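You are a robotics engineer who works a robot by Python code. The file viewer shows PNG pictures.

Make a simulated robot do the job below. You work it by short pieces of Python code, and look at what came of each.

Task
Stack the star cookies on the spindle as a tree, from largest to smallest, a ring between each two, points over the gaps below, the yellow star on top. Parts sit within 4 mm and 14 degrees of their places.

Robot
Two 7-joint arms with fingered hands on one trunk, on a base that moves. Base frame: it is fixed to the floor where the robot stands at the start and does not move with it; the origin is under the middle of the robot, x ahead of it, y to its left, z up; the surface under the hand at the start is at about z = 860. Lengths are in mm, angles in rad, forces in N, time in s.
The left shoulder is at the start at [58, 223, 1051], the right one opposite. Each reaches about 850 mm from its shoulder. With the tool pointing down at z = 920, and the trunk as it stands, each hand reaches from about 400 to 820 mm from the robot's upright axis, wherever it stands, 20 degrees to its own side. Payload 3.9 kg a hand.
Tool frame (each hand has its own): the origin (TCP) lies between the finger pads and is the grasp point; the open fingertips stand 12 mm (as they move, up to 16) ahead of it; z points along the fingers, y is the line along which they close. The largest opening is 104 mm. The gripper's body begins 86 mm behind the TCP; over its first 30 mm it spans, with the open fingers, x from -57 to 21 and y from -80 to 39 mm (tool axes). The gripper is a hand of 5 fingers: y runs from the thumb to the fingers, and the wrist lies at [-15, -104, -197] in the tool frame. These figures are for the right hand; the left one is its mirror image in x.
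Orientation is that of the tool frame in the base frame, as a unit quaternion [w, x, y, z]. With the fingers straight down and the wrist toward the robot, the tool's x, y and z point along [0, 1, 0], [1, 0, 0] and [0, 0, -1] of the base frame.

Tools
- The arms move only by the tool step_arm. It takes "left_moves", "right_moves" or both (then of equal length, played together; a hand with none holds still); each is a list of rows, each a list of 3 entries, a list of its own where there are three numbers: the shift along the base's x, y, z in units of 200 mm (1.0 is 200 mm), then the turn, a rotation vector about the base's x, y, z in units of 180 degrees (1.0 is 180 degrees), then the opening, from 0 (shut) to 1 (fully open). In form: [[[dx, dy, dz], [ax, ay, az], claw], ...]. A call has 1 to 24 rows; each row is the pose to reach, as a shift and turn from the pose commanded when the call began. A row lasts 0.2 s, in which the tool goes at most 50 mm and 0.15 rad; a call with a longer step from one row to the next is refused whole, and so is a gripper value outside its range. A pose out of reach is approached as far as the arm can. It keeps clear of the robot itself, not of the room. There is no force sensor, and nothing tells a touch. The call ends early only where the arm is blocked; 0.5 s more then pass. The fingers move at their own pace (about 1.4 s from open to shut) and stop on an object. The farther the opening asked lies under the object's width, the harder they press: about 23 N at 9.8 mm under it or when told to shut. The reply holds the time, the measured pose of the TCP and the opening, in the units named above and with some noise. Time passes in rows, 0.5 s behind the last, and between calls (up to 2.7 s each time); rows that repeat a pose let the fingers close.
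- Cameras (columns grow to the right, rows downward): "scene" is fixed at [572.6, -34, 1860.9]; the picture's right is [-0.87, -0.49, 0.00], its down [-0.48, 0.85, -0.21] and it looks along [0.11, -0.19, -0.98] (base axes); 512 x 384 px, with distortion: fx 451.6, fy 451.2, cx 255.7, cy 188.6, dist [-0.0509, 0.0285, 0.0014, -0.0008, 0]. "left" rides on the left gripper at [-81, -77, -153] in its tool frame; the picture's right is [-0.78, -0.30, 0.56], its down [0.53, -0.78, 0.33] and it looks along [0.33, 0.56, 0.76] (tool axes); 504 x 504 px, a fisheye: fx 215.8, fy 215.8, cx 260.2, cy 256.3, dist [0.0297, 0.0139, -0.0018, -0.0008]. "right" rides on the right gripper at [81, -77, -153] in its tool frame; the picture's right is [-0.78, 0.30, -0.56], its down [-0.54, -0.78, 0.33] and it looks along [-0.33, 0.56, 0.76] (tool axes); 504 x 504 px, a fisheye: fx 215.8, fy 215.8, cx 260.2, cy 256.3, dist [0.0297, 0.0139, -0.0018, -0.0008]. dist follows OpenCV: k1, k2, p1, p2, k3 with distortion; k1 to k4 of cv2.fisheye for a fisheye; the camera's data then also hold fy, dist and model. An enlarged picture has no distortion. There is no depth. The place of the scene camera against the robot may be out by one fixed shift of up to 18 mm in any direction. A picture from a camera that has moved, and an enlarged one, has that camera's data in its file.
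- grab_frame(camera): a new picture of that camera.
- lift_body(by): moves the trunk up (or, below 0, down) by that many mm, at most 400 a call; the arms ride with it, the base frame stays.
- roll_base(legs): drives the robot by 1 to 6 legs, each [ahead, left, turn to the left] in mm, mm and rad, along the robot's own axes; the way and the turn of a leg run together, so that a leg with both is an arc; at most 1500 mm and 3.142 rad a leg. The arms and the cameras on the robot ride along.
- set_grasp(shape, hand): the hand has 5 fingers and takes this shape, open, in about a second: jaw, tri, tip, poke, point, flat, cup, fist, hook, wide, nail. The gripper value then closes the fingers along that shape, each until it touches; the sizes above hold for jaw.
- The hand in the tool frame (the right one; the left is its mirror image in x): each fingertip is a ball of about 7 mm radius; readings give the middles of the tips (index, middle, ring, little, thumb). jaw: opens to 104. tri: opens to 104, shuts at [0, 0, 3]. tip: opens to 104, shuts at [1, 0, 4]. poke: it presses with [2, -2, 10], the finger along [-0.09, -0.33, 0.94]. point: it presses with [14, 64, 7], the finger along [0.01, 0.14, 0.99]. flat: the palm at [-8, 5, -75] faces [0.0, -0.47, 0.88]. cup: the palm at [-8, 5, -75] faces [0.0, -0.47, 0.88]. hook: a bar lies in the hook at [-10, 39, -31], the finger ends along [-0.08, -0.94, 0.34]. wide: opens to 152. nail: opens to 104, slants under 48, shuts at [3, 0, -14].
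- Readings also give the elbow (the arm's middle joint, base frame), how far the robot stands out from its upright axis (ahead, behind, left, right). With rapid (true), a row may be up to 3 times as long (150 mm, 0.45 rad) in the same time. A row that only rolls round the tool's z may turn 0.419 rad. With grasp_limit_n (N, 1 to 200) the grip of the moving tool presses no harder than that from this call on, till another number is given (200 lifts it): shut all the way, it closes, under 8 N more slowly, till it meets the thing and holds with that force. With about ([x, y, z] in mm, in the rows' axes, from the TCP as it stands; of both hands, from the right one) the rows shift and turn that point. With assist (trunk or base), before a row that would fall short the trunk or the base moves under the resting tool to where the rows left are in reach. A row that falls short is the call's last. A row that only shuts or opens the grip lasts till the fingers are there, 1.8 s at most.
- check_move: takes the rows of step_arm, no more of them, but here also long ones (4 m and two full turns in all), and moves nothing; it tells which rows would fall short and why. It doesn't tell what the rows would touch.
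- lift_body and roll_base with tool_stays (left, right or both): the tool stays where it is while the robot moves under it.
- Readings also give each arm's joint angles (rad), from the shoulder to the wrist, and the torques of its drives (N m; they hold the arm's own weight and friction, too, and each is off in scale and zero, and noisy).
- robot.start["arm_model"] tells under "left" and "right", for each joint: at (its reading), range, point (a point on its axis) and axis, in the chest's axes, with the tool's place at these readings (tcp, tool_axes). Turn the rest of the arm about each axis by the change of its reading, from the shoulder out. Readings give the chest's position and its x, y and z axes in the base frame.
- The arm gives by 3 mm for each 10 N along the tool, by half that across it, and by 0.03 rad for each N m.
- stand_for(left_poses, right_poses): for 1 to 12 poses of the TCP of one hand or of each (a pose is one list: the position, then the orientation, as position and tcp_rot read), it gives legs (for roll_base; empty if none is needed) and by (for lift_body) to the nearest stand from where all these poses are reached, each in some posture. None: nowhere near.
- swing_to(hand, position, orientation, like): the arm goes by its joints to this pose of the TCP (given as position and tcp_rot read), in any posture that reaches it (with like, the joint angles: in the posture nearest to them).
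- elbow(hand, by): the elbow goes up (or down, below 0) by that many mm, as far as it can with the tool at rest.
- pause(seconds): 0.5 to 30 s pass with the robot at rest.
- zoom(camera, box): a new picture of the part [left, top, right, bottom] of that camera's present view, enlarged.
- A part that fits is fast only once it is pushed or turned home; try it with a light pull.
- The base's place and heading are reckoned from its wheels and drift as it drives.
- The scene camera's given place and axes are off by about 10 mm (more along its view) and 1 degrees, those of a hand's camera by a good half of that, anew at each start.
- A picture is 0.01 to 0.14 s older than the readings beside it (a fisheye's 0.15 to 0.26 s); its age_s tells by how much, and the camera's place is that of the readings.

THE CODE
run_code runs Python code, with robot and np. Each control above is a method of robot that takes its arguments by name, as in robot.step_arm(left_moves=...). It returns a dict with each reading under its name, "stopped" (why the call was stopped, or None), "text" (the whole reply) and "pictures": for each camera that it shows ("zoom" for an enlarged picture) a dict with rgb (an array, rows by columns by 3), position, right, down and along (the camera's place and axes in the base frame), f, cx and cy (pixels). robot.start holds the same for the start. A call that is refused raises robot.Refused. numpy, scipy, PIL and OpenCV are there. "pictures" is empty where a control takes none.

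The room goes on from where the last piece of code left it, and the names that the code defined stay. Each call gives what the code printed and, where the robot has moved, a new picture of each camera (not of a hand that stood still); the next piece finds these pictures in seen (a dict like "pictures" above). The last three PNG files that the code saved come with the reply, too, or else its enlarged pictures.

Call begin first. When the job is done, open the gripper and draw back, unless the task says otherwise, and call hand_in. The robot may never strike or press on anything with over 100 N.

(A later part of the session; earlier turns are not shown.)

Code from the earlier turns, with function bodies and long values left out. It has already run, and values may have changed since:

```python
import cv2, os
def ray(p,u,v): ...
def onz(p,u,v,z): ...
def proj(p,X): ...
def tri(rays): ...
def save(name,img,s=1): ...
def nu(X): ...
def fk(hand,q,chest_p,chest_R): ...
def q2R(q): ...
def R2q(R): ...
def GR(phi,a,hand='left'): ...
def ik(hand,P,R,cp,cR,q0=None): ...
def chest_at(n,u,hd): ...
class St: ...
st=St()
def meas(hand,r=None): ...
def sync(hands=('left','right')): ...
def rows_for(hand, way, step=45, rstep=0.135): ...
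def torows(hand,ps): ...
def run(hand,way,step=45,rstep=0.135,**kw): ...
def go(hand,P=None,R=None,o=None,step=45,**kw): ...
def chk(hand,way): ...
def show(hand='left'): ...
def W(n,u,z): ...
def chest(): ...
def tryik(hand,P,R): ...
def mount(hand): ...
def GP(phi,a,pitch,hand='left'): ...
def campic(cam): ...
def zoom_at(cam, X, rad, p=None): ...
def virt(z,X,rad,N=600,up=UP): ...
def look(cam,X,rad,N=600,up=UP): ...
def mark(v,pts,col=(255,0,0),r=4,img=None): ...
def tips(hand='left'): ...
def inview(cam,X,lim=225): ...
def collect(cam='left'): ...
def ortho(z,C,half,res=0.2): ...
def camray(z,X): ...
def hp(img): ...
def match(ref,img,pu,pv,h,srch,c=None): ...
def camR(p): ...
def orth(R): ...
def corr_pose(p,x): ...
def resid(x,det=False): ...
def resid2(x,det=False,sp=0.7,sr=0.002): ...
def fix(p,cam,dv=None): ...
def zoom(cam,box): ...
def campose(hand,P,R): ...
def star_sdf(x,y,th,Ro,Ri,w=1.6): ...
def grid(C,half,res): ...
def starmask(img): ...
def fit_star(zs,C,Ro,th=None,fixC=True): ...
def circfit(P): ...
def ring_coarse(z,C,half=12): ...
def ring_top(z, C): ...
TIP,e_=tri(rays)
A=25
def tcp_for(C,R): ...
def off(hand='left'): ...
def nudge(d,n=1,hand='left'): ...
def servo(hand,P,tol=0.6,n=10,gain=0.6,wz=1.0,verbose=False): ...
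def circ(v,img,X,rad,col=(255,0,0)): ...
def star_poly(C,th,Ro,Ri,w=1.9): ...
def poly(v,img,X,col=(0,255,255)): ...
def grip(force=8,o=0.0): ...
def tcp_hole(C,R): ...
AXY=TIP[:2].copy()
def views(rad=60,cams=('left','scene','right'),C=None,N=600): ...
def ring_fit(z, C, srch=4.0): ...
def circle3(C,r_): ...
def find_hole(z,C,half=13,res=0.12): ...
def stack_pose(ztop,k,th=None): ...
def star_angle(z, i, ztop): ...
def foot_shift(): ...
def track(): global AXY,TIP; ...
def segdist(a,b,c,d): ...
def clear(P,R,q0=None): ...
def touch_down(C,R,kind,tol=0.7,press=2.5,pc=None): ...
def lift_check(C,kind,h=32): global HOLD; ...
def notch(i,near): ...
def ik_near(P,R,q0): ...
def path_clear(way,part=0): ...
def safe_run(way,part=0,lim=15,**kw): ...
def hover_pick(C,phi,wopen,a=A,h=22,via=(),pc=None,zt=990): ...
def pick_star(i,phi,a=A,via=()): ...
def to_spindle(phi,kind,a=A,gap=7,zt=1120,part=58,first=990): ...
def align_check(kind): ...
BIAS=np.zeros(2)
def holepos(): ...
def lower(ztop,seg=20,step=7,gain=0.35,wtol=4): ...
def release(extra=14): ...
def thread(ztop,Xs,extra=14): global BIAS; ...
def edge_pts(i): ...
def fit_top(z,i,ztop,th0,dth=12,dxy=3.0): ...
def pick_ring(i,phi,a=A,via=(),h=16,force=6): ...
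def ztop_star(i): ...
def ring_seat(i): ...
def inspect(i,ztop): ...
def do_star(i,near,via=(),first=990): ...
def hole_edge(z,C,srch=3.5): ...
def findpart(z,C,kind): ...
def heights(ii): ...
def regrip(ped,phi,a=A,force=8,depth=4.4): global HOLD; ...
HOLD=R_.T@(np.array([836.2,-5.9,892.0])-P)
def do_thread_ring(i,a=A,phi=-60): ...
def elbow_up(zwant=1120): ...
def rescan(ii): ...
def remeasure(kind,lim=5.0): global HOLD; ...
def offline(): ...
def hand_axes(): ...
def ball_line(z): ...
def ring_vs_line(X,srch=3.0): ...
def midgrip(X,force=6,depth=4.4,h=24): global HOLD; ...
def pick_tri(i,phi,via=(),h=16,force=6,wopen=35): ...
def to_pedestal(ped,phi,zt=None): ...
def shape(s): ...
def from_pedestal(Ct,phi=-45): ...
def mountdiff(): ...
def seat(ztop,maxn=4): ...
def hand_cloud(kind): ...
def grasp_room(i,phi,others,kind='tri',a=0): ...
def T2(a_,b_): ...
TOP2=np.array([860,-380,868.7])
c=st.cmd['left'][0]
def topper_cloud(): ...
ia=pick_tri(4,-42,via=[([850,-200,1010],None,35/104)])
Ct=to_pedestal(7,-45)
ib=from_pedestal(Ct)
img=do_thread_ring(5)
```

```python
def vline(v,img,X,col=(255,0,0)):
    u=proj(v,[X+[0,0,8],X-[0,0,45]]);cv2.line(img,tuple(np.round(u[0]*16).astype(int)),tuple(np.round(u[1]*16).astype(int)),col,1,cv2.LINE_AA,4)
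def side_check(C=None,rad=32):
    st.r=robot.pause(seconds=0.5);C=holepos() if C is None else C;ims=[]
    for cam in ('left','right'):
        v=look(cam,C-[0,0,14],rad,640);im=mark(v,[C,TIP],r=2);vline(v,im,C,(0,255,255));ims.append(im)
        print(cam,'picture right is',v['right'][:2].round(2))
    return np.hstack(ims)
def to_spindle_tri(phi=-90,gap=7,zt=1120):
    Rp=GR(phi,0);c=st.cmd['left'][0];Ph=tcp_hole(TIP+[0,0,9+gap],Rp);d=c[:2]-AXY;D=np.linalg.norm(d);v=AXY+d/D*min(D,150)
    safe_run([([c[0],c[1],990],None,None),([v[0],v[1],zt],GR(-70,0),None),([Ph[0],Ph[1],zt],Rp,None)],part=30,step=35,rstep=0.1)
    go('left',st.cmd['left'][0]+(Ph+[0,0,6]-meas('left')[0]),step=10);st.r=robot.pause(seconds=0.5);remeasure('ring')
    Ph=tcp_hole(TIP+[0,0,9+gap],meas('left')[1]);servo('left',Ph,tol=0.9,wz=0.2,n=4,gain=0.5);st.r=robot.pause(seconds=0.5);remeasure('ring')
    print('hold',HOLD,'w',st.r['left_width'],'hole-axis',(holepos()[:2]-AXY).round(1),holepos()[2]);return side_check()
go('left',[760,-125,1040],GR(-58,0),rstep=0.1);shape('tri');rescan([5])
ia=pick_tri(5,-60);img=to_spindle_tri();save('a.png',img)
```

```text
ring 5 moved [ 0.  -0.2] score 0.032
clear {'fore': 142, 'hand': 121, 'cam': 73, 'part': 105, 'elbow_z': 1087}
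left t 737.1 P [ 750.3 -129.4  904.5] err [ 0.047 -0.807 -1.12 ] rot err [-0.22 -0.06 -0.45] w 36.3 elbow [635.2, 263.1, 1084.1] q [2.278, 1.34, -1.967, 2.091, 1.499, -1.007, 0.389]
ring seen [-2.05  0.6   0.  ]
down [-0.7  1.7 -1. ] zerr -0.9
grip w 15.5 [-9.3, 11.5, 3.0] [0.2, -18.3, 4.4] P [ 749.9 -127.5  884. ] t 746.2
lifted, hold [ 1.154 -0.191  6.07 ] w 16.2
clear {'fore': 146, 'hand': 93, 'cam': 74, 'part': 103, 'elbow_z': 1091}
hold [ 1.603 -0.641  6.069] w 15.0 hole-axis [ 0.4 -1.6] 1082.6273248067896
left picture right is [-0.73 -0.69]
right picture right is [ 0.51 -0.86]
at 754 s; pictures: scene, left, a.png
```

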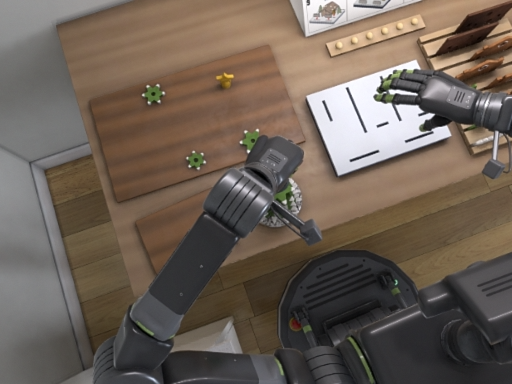

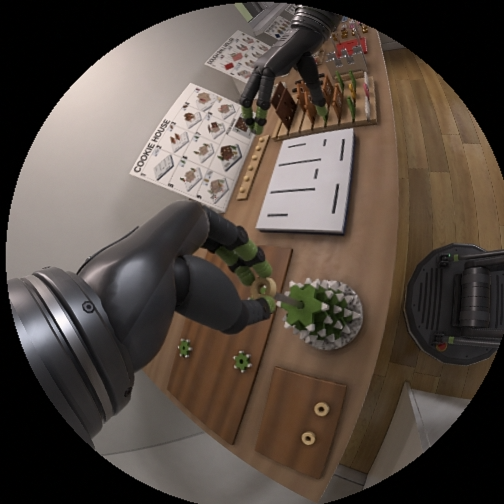

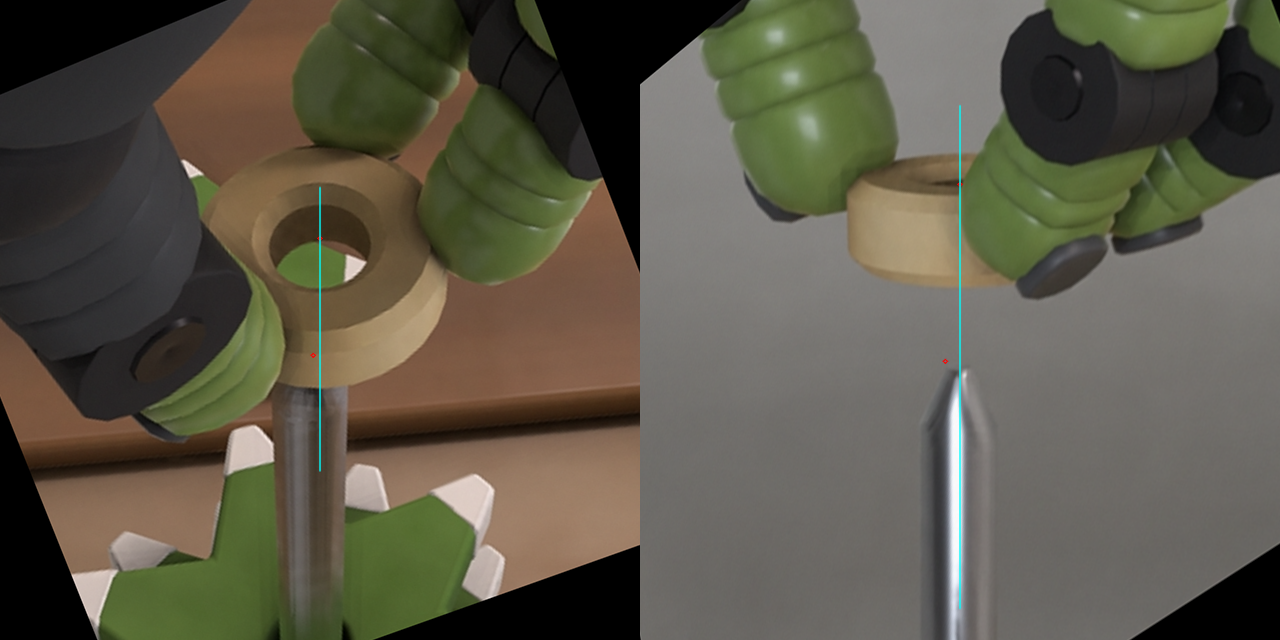

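```python
def thread_tri(i,d_xy):
    global BIAS
    BIAS=np.zeros(2);BIAS=0.8*(AXY+d_xy-holepos()[:2])
    go('left',st.cmd['left'][0]+np.r_[-np.array(d_xy),-2.0])
    zt=ztop_star(i)+15.2+(meas('left')[1]@HOLD)[2]
    ok=lower(max(1054,zt+4),seg=9,step=4.5) and lower(zt+3,seg=18)
    if not ok: save('a.png',views(40,N=500));raise RuntimeError('lowering')
    seat(zt);st.r=robot.pause(seconds=0.5);ic=look('right',holepos(),45,500)['rgb']
    go('left',o=35/104);run('left',[(None,None,None)]*2);c=st.cmd['left'][0]
    run('left',[(c+[0,0,14],None,None,5),([c[0],c[1],1100],None,None,20),([c[0]+110,c[1]+60,1100],None,None,35)]);BIAS=np.zeros(2);st.r=robot.pause(seconds=0.5)
    return np.hstack([ic,inspect(i,ztop_star(i))])
save('a.png',thread_tri(6,[-0.2,-1.1]))
```

```text
1072[ 1.9 -0.5] w15.0 1063[0.  0.6] w15.0 1054[ 0.8 -0.6] w15.1
1037[-0.2  0.6] w13.2 1020[ 0.1 -1.4] w10.4 UNEXPECTED
Traceback (most recent call last):
  File "code76", line 13, in <module>
    save('a.png',thread_tri(6,[-0.2,-1.1]))
                 ~~~~~~~~~~^^^^^^^^^^^^^^^
  File "code76", line 8, in thread_tri
    if not ok: save('a.png',views(40,N=500));raise RuntimeError('lowering')
                                             ^^^^^^^^^^^^^^^^^^^^^^^^^^^^^^
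RuntimeError: lowering
at 759 s; pictures: scene, left, a.png
```

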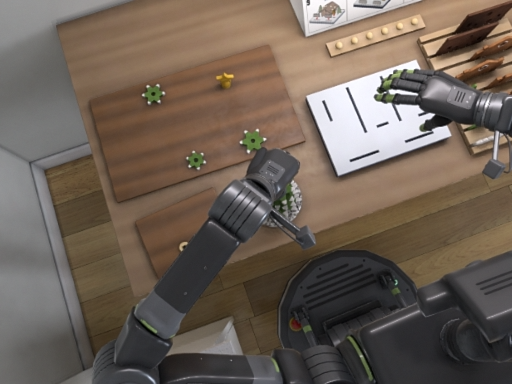

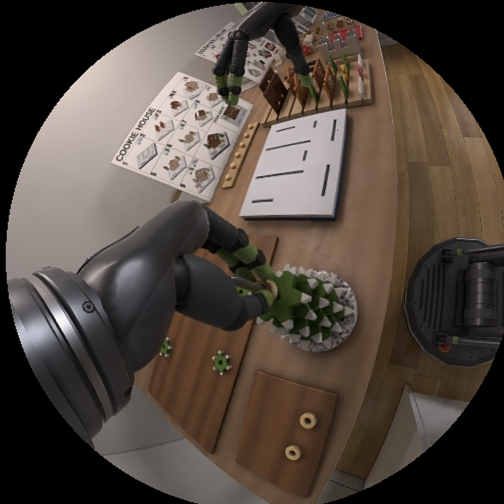

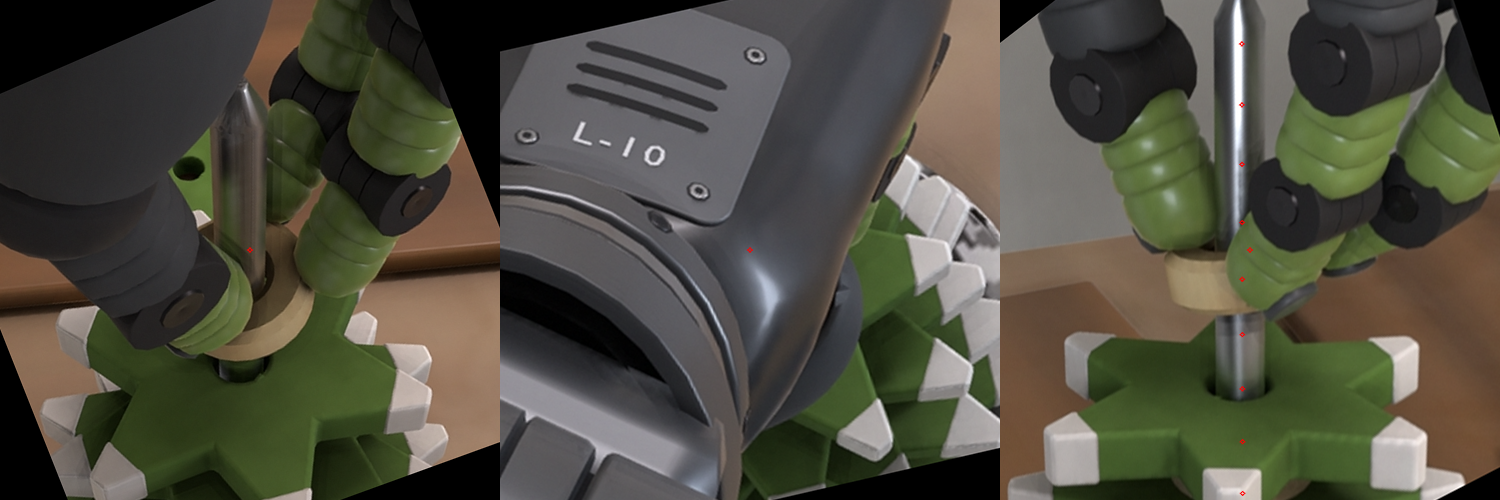

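```python
go('left',o=35/104);run('left',[(None,None,None)]*3);c=st.cmd['left'][0]
run('left',[(c+[0,0,14],None,None,5),([c[0],c[1],1100],None,None,20),([c[0]+110,c[1]+60,1100],None,None,35)]);BIAS=np.zeros(2);st.r=robot.pause(seconds=0.5)
img=inspect(6,ztop_star(6));save('a.png',np.hstack([img,look('right',[*AXY,1000],35,500)['rgb']]))
```

```text
foot shift [-3.08 -1.02] deg -0.21 n 8 res 0.04
star 6 off axis [-0.5  0.4] angle error -0.4 score 0.37
at 765 s; pictures: scene, left, a.png
```

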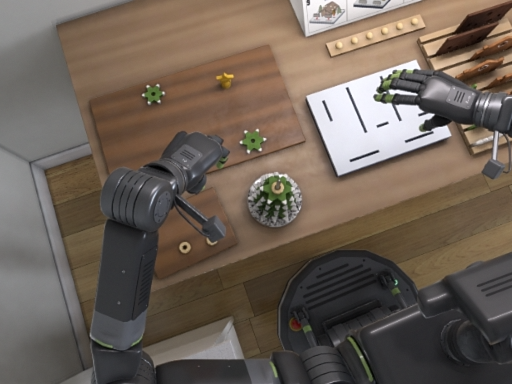

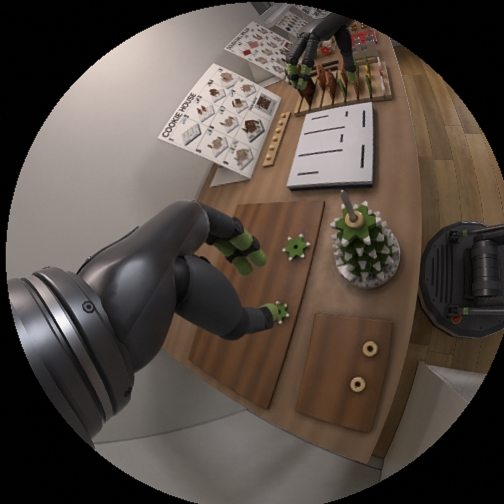

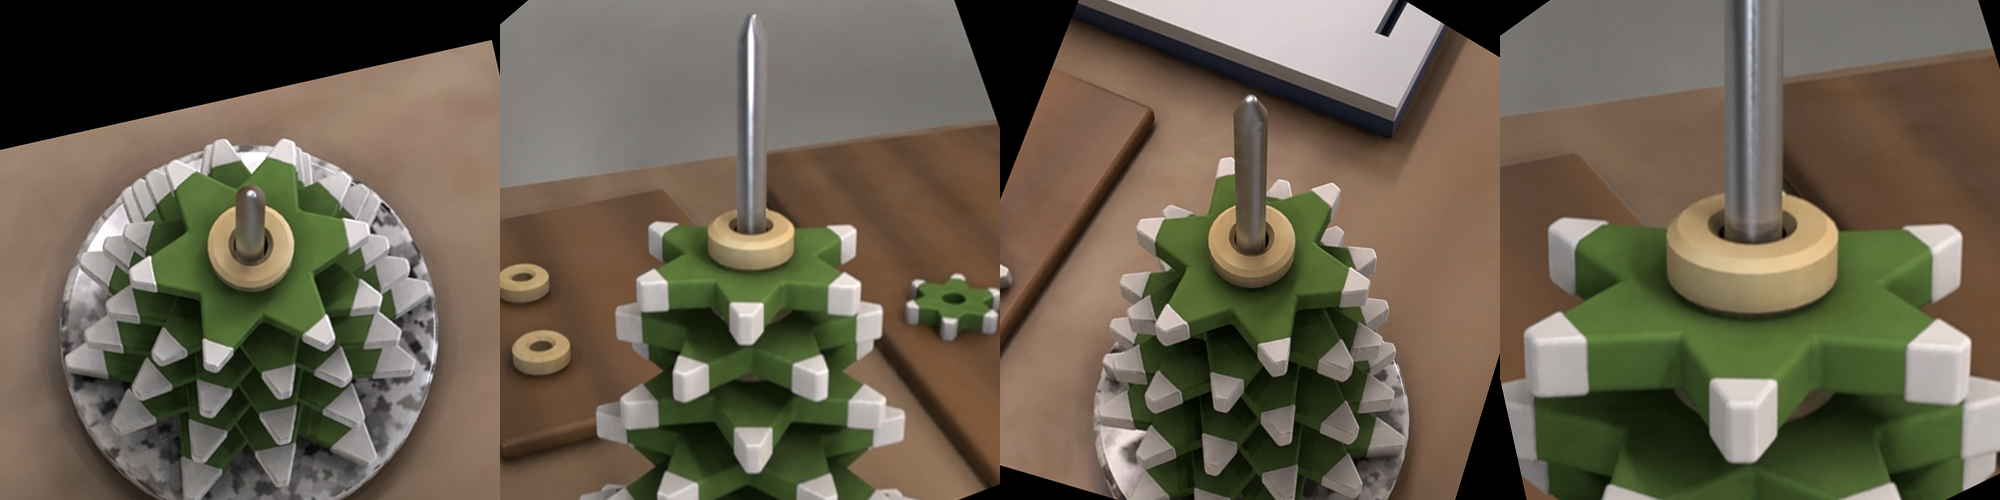

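```python
shape('tip')
do_star(7,-111,via=[([770,-230,1060],GR(notch(7,-111),A),52/104)])
```

```text
clear {'fore': 134, 'hand': 141, 'cam': 107, 'part': 89, 'elbow_z': 1073}
left t 770.8 P [ 733.9 -293.4  903.3] err [ 0.852 -0.781 -2.34 ] rot err [-0.12  0.3  -0.28] w 52.3 elbow [701.5, 25.1, 1082.0] q [1.85, 0.592, -1.702, 1.021, 2.442, -1.433, -0.785]
star seen [-0.647  1.12   0.   ]
down [-0.  -0.3 -0. ] zerr 2.2
grip w 29.9 [0.4, 18.2, 4.1] [-0.4, -28.5, 2.2] P [ 732.5 -292.5  882.7] t 777.9
lifted, hold [-1.095 -1.619  5.74 ] w 30.3
clear {'fore': 137, 'hand': 88, 'cam': 111, 'part': 99, 'elbow_z': 1093}
hold [-1.355 -4.086  5.857] w 29.4 hole-axis: reading [-0.2  2.5] scene [-0.2  0.6] z 1081.0
1072[0.2 0.8] w29.4 1063[-2.2  0.6] w29.4 1054[-0.7  1.5] w29.4
1026[-1.   1.5] w29.4 1019[-0.3  0.9] w29.4
  seat dz 2.2 lat [ 0.1 -0.1] zerr -0.3
  seat dz 1.3 lat [-0.3 -0.7] zerr 0.4
  seat dz -0.5 lat [-0.9 -0.1] zerr -0.4
foot shift [-3.07 -1.06] deg -0.29 n 6 res 0.05
star 7 off axis [0.1 0.8] angle error 0.2 score 0.38
at 798 s; pictures: scene, left, a.png
```

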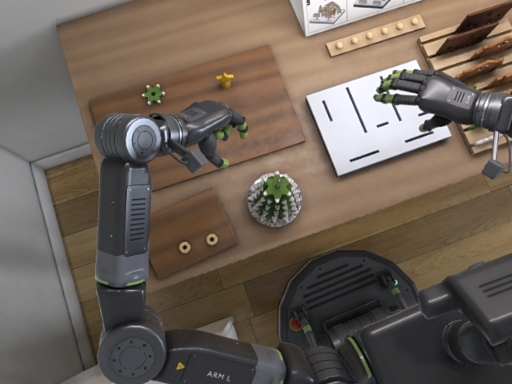

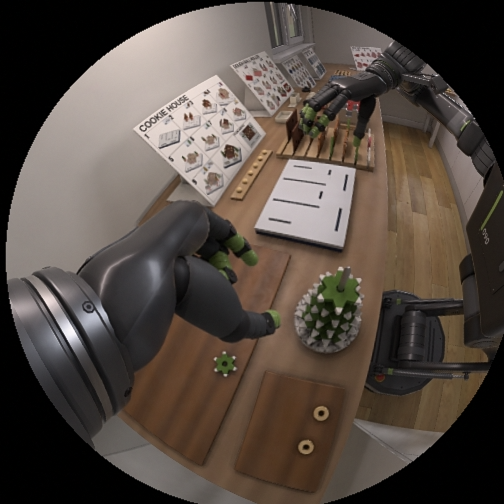

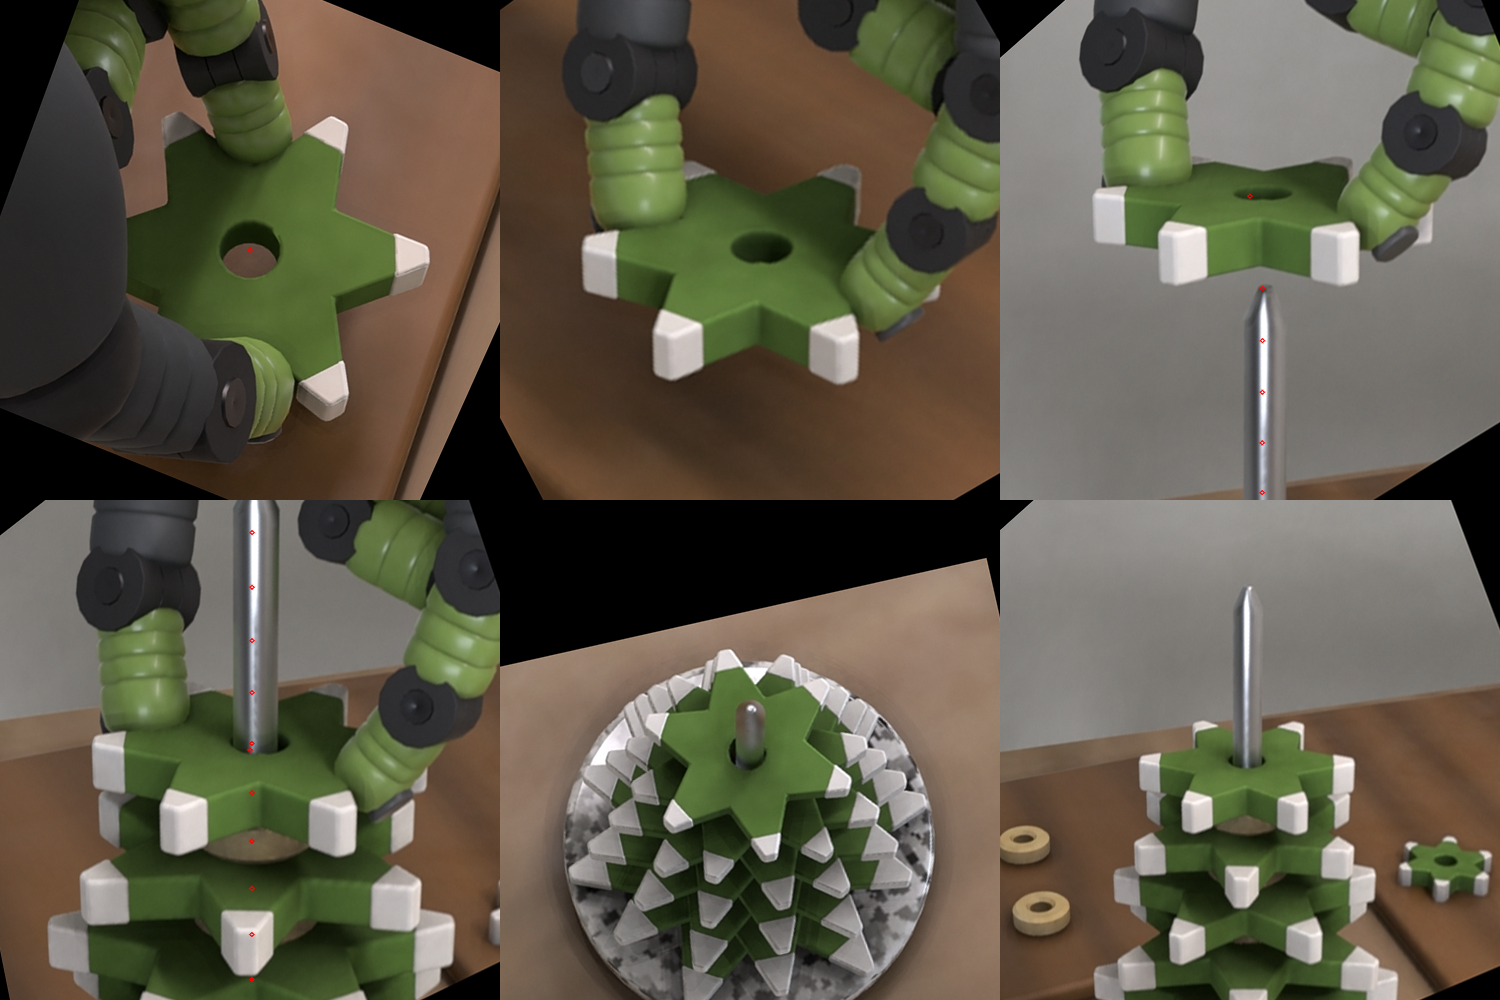

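```python
elbow_up();safe_run([([740,-90,1060],GR(-68,0),None)],step=30,rstep=0.1);shape('tri');rescan([6,7])
ia=pick_tri(6,-68)
Ct=to_pedestal(7,-50);ib=from_pedestal(Ct)
save('b.png',np.hstack([ia[:,500:],ib]))
img=do_thread_ring(7);save('a.png',img)
```

```text
clear {'fore': 237, 'hand': 127, 'cam': 186, 'part': 70, 'elbow_z': 1119}
ring 6 moved [ 1.4 -1.4] score 0.005
ring 7 moved [ 1.  -1.5] score 0.030
clear {'fore': 202, 'hand': 143, 'cam': 163, 'part': 116, 'elbow_z': 1037}
left t 803.7 P [694.2 -54.6 904.2] err [ 1.165 -0.33  -0.7  ] rot err [-0.13  0.09 -0.32] w 34.6 elbow [575.0, 325.4, 1037.2] q [2.285, 1.656, -1.864, 2.286, 1.628, -1.14, 0.117]
ring seen [-0.8  0.4  0. ]
down [-2.   0.2 -1.4] zerr -0.4
down [-2.2 -0.1 -1.6] zerr 0.9
grip w 17.2 [-8.9, 12.9, 4.7] [-0.4, -18.0, 3.0] P [690.9 -53.9 881.4] t 810.9
lifted, hold [ 1.027 -0.132  3.169] w 15.8
set down [-1.7 -0.   0.3]
on pedestal [ 0.65 -0.3   0.  ]
  line [-2.3 -1.6] ex -0.6 ey 2.4 ez -0.2
  line [-2.2 -1.5] ex 0.8 ey -0.6 ez 0.0
  line [-2.2 -1.4] ex -0.1 ey -1.3 ez 0.3
grip w 17.2 [0.1, 16.0, 3.6] [-0.3, -18.2, 3.0] P [738.8 -11.8 887.8] t 836.9
  gripped: line [-2.3 -1.4] ex 0.2
lifted, hold [-0.311  0.787  0.791] w 17.2
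  lifted: line [-1.4 -0.4] ex 0.2
clear {'fore': 214, 'hand': 88, 'cam': 205, 'part': 130, 'elbow_z': 1014}
hold [0.239 2.345 0.541] w 17.0 hole-axis: reading [-0.2 -0.7] scene [-1.3 -0.6] z 1079.0
1070[-0.8 -0.9] w17.0 1060[ 0.4 -0.4] w17.0 1055[-1.1 -1.1] w17.0
1032[2.2 0.3] w16.1
  seat dz 1.5 lat [-0.4 -0.4] zerr -0.4
  seat dz 1.4 lat [-0.4 -0.4] zerr 0.5
  seat dz -0.5 lat [ 3.4 -0.5] zerr -0.4
foot shift [-3.06 -1.  ] deg -0.22 n 7 res 0.05
star 7 off axis [0.1 0.8] angle error 0.2 score 0.37
at 859 s; pictures: scene, left, b.png, a.png
```

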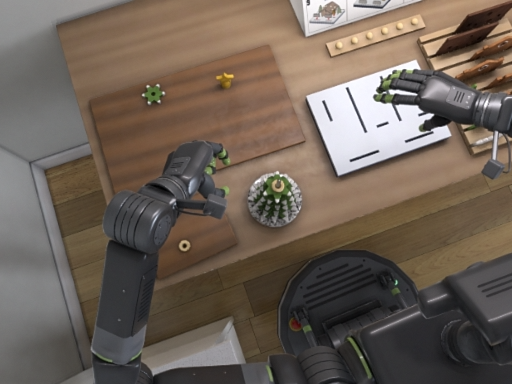

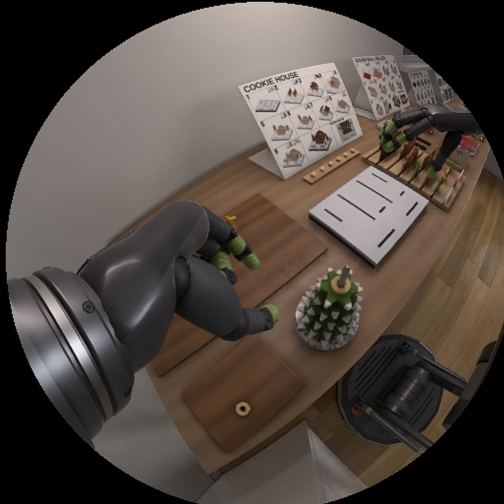

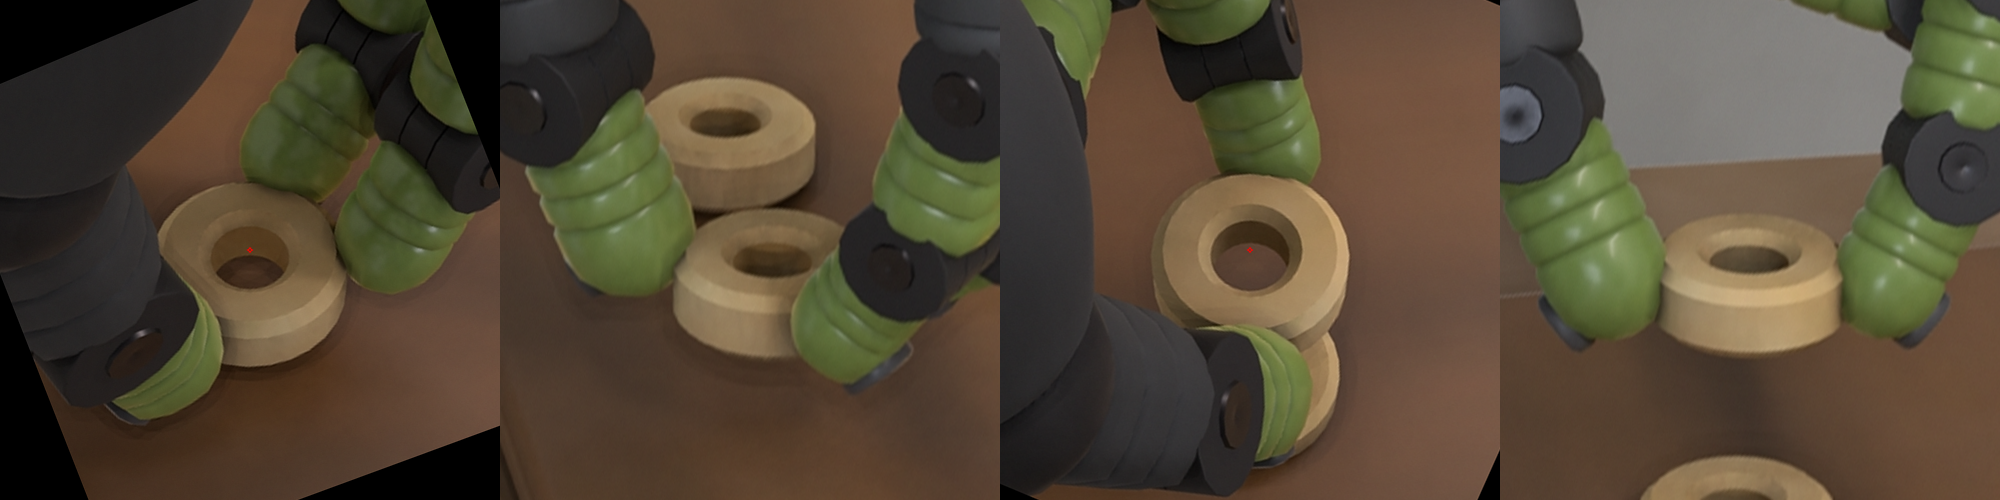

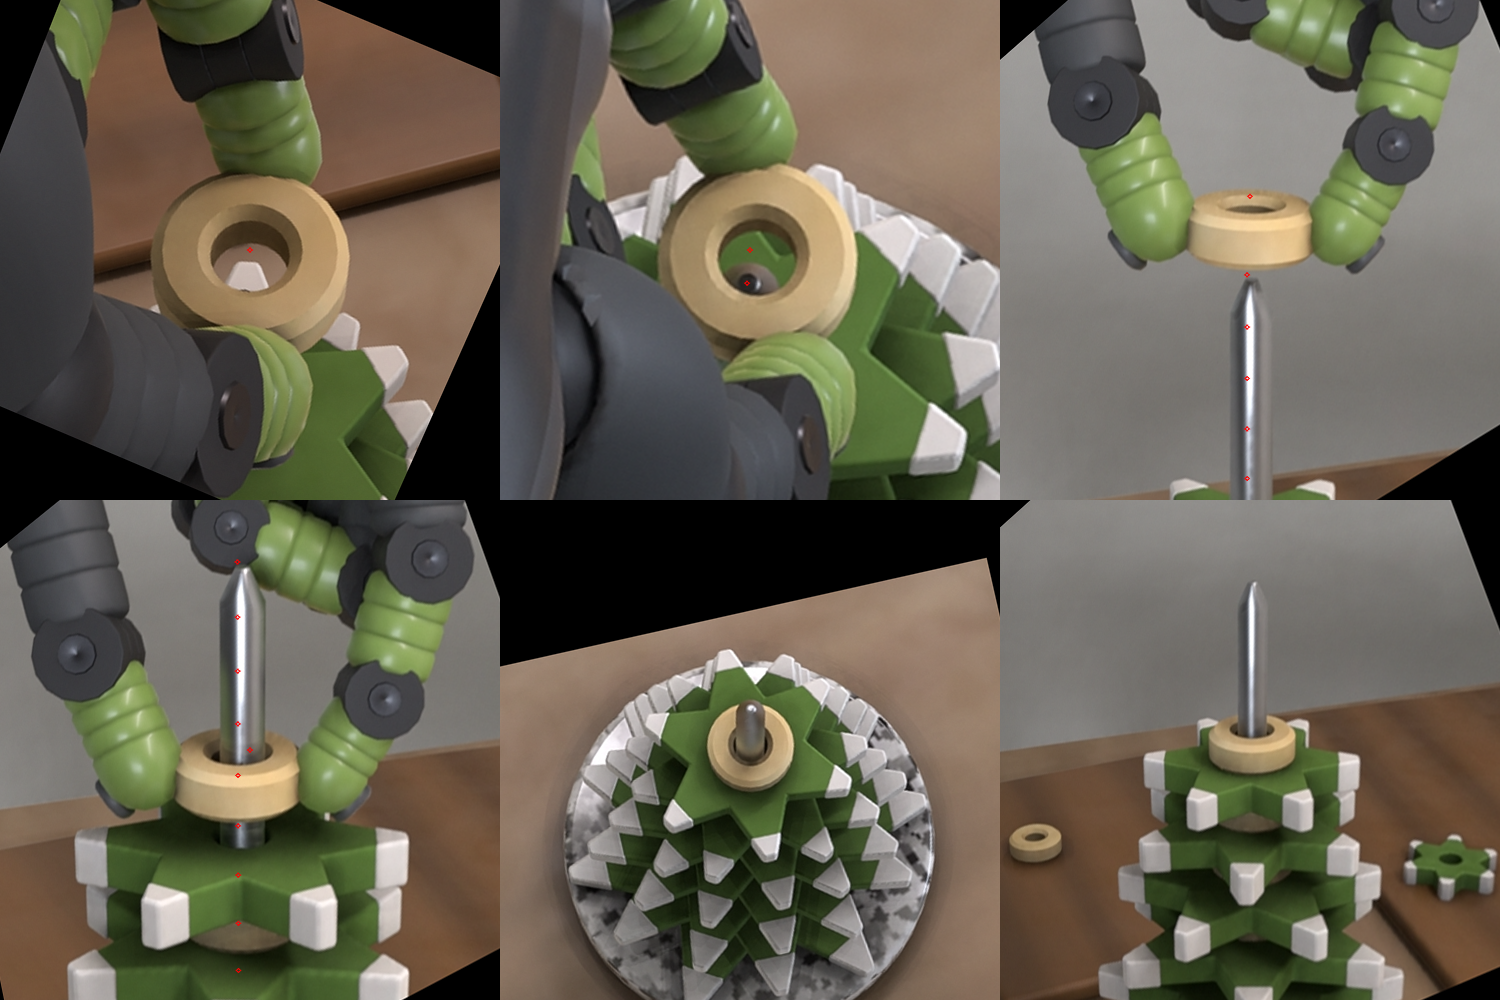

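```python
elbow_up()
do_star(8,7,via=[([880,-170,1030],GR(-25,A),None)])
```

```text
clear {'fore': 162, 'hand': 140, 'cam': 194, 'part': 110, 'elbow_z': 1100}
left t 863.3 P [ 989.6 -270.6  904.2] err [ 1.493 -0.441 -0.72 ] rot err [ 0.05 -0.22 -0.47] w 46.2 elbow [698.8, 61.4, 1105.3] q [1.998, 0.689, -1.955, 1.119, 1.281, -0.888, 1.525]
star seen [0.912 3.15  0.   ]
down [ 1.1 -0.5 -0.4] zerr 1.2
grip w 26.0 [-0.1, 19.7, 4.0] [0.0, -24.2, 3.4] P [ 989.5 -268.   882. ] t 871.3
lifted, hold [-0.896 -1.228  5.281] w 26.0
clear {'fore': 161, 'hand': 88, 'cam': 181, 'part': 187, 'elbow_z': 1116}
hold [-0.262 -0.669  4.986] w 25.8 hole-axis: reading [0.9 0.2] scene [ 0.4 -0.3] z 1080.5
1073[-0.7 -0.6] w25.8 1064[-0.8 -0.2] w25.8 1055[ 0.2 -1.5] w25.8
1035[-0.6 -0.3] w25.8
  seat dz 1.7 lat [ 0.6 -0.4] zerr -0.1
  seat dz 0.0 lat [-0.1  0.1] zerr -0.7
foot shift [-3.06 -1.  ] deg -0.22 n 7 res 0.05
star 8 off axis [0.2 0.4] angle error -0.6 score 0.38
at 890 s; pictures: scene, left, a.png
```

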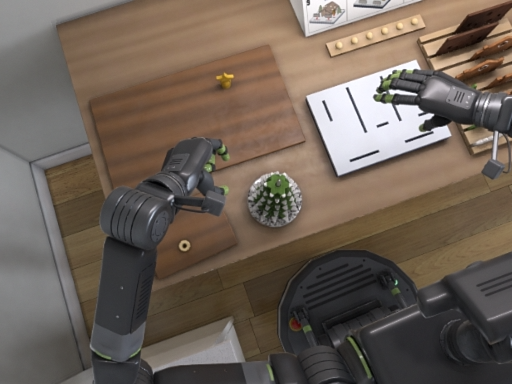

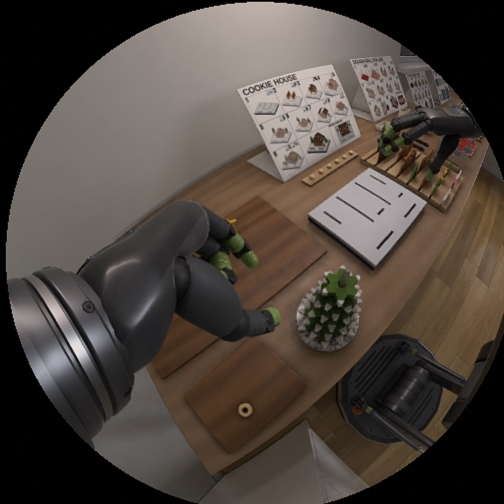

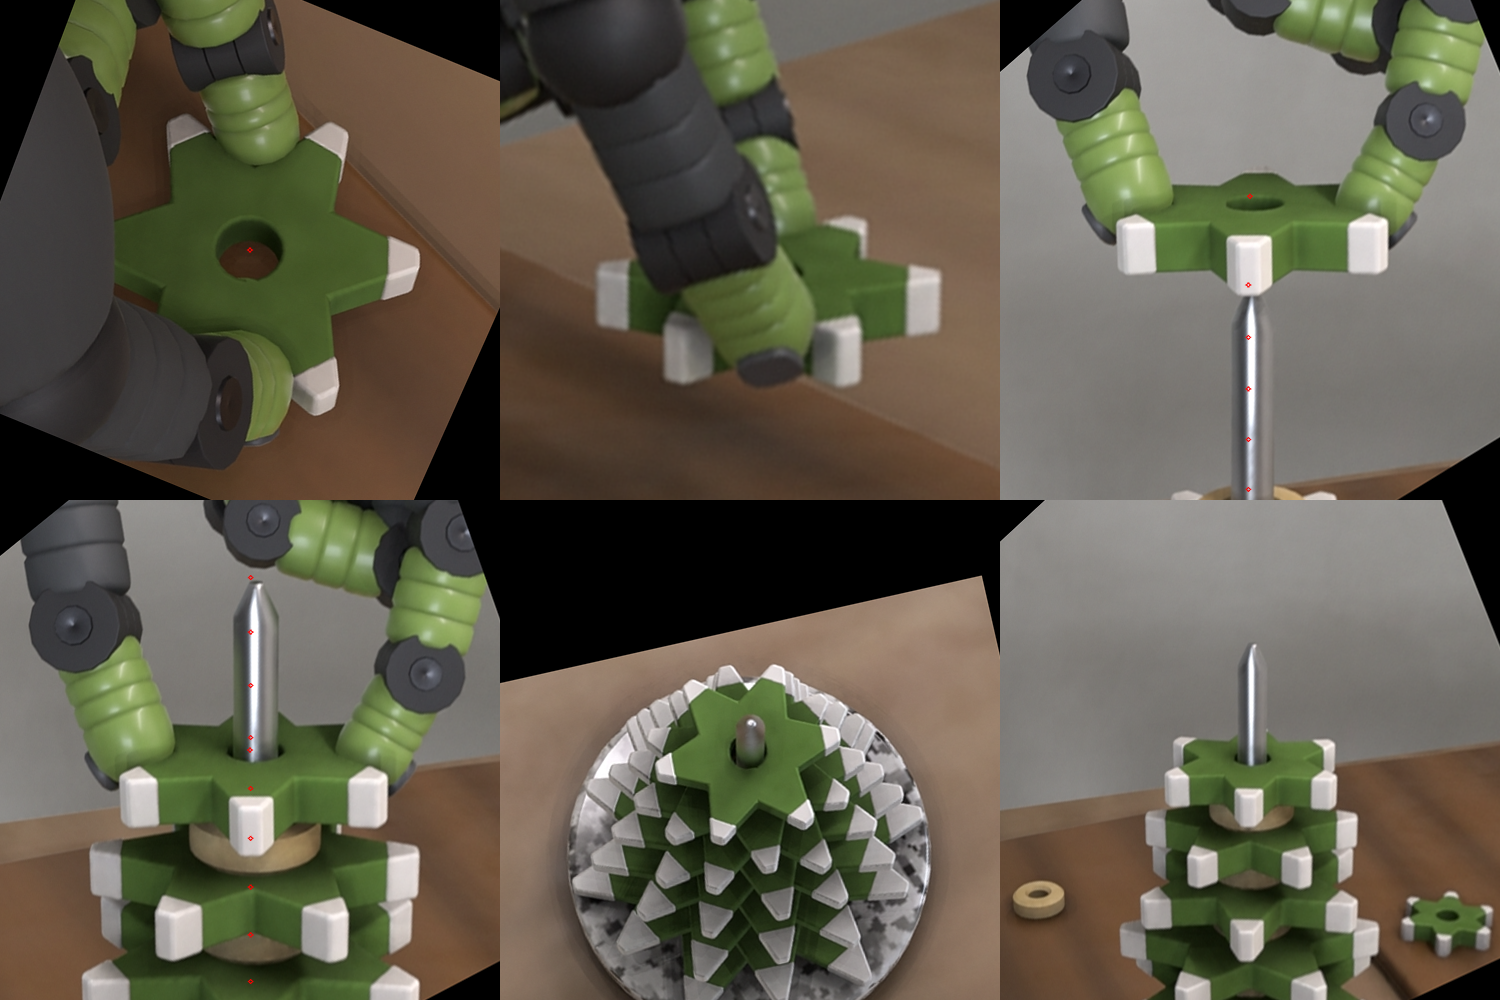

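```python
elbow_up();rescan([7]);safe_run([([750,-60,1070],GR(-55,0),None)],step=30,rstep=0.1);shape('tri')
ia=pick_tri(7,-55);img=to_spindle_tri();save('a.png',img)
```

```text
ring 7 moved [ 2.5 -2.7] score 0.030
clear {'fore': 258, 'hand': 146, 'cam': 197, 'part': 127, 'elbow_z': 1101}
clear {'fore': 239, 'hand': 184, 'cam': 178, 'part': 154, 'elbow_z': 1020}
left t 897.1 P [737.3 -12.4 904.8] err [ 0.099 -2.394 -0.52 ] rot err [-0.25  0.04 -0.34] w 34.5 elbow [549.0, 339.6, 1022.8] q [2.22, 1.738, -1.773, 2.215, 1.552, -1.189, 0.192]
ring seen [-2.85  0.3   0.  ]
down [-0.8 -0.1 -1.1] zerr 0.5
grip w 15.6 [-9.1, 14.0, 4.2] [-0.1, -18.0, 3.4] P [733.6 -12.7 882.7] t 905.1
lifted, hold [2.103 1.672 4.484] w 15.0
clear {'fore': 218, 'hand': 93, 'cam': 179, 'part': 129, 'elbow_z': 1025}
hold [ 0.296 -1.825  4.498] w 13.0 hole-axis [-1.1  1.4] 1081.0095647710416
left picture right is [-0.72 -0.69]
right picture right is [ 0.52 -0.86]
at 915 s; pictures: scene, left, a.png
```

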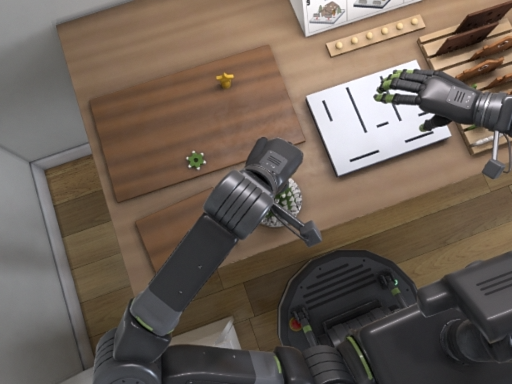

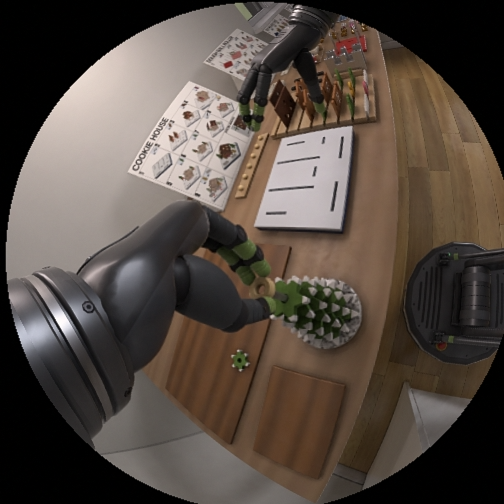

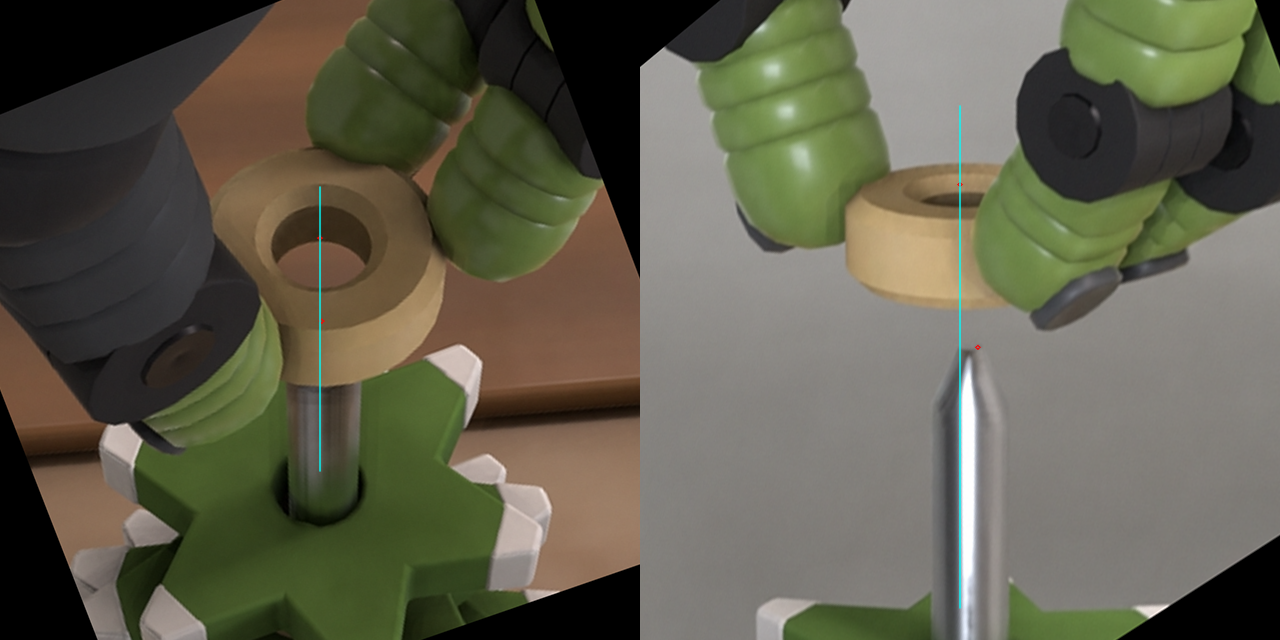

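```python
save('a.png',thread_tri(8,[0.1,0.5]))
```

```text
1070[0.6 1.9] w15.1 1060[-0.3  1.8] w16.0 1055[-0.1 -0. ] w16.0
1044[0.3 1.1] w15.2
foot shift [-3.07 -1.  ] deg -0.22 n 8 res 0.05
star 8 off axis [0.1 0.5] angle error -0.8 score 0.35
at 925 s; pictures: scene, left, a.png
```

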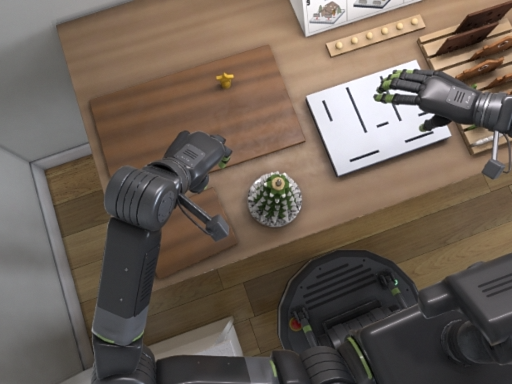

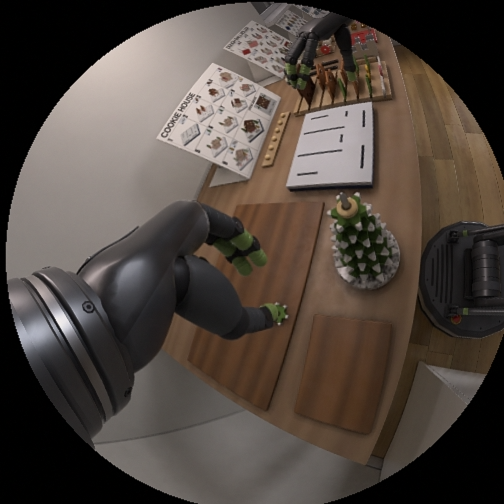

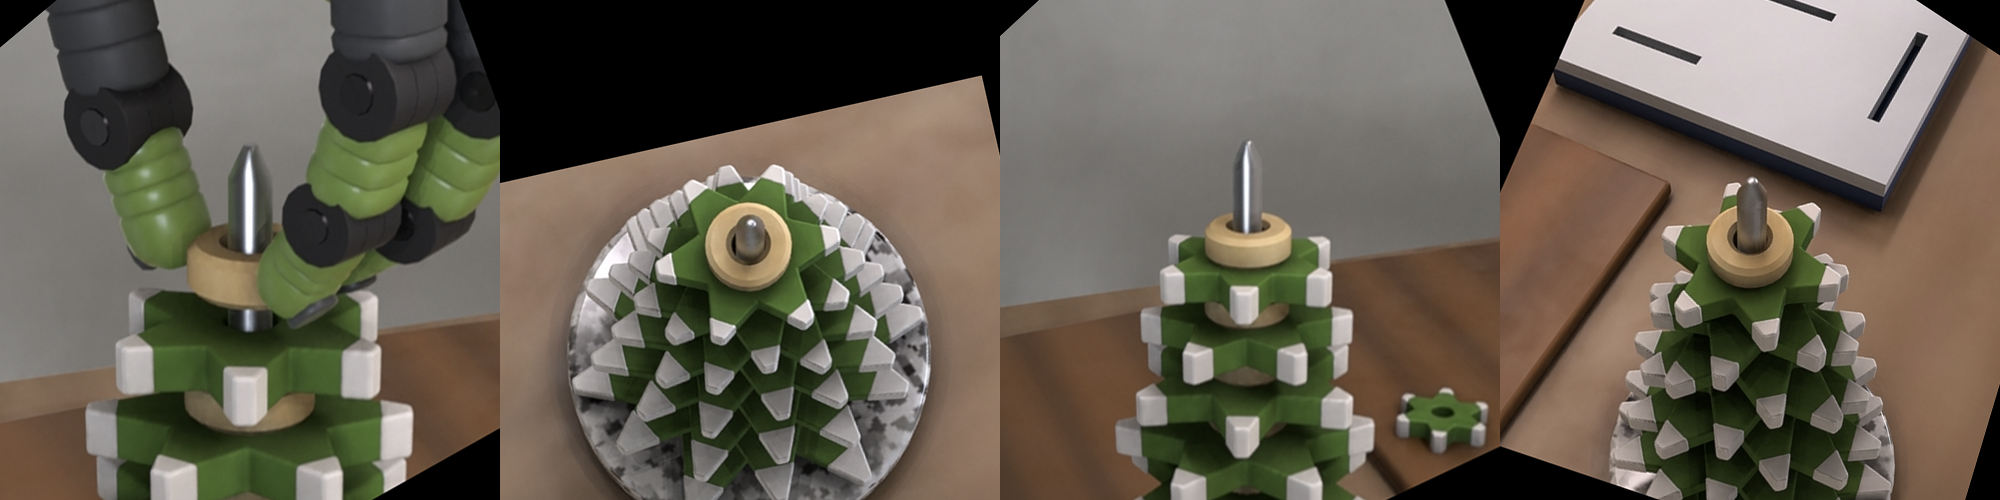

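```python
shape('tip');elbow_up()
do_star(9,-72,via=[([800,-170,1060],GR(notch(9,-72),A),45/104)])
```

```text
clear {'fore': 237, 'hand': 151, 'cam': 162, 'part': 106, 'elbow_z': 1068}
left t 929.8 P [ 820.6 -186.7  903.8] err [ 0.296 -0.64  -2.26 ] rot err [-0.03 -0.11 -0.2 ] w 45.4 elbow [683.6, 173.8, 1067.9] q [1.885, 1.054, -1.674, 1.342, 2.239, -1.117, -0.318]
star seen [-2.445  1.267  0.   ]
down [ 1.8 -0.6 -1.1] zerr 0.4
grip w 25.4 [-0.1, 16.1, 3.4] [-1.0, -23.2, 2.8] P [ 819.9 -185.5  882.3] t 936.5
lifted, hold [-1.017 -1.768  5.744] w 24.8
clear {'fore': 212, 'hand': 88, 'cam': 166, 'part': 122, 'elbow_z': 1077}
hold [ 0.187 -1.752  5.172] w 26.6 hole-axis: reading [1.4 1.7] scene [1.  1.2] z 1079.7
1070[0.6 3.3] w25.6 1062[0.  0.5] w23.5 1056[ 1.  -0.8] w23.0
1052[-0.1  1.3] w22.9
  seat dz 1.6 lat [-0.7  0.9] zerr -0.3
  seat dz 0.3 lat [0.5 1.1] zerr -0.6
foot shift [-3.06 -1.  ] deg -0.22 n 7 res 0.05
star 9 off axis [0.  0.4] angle error 0.1 score 0.37
at 954 s; pictures: scene, left, a.png
```

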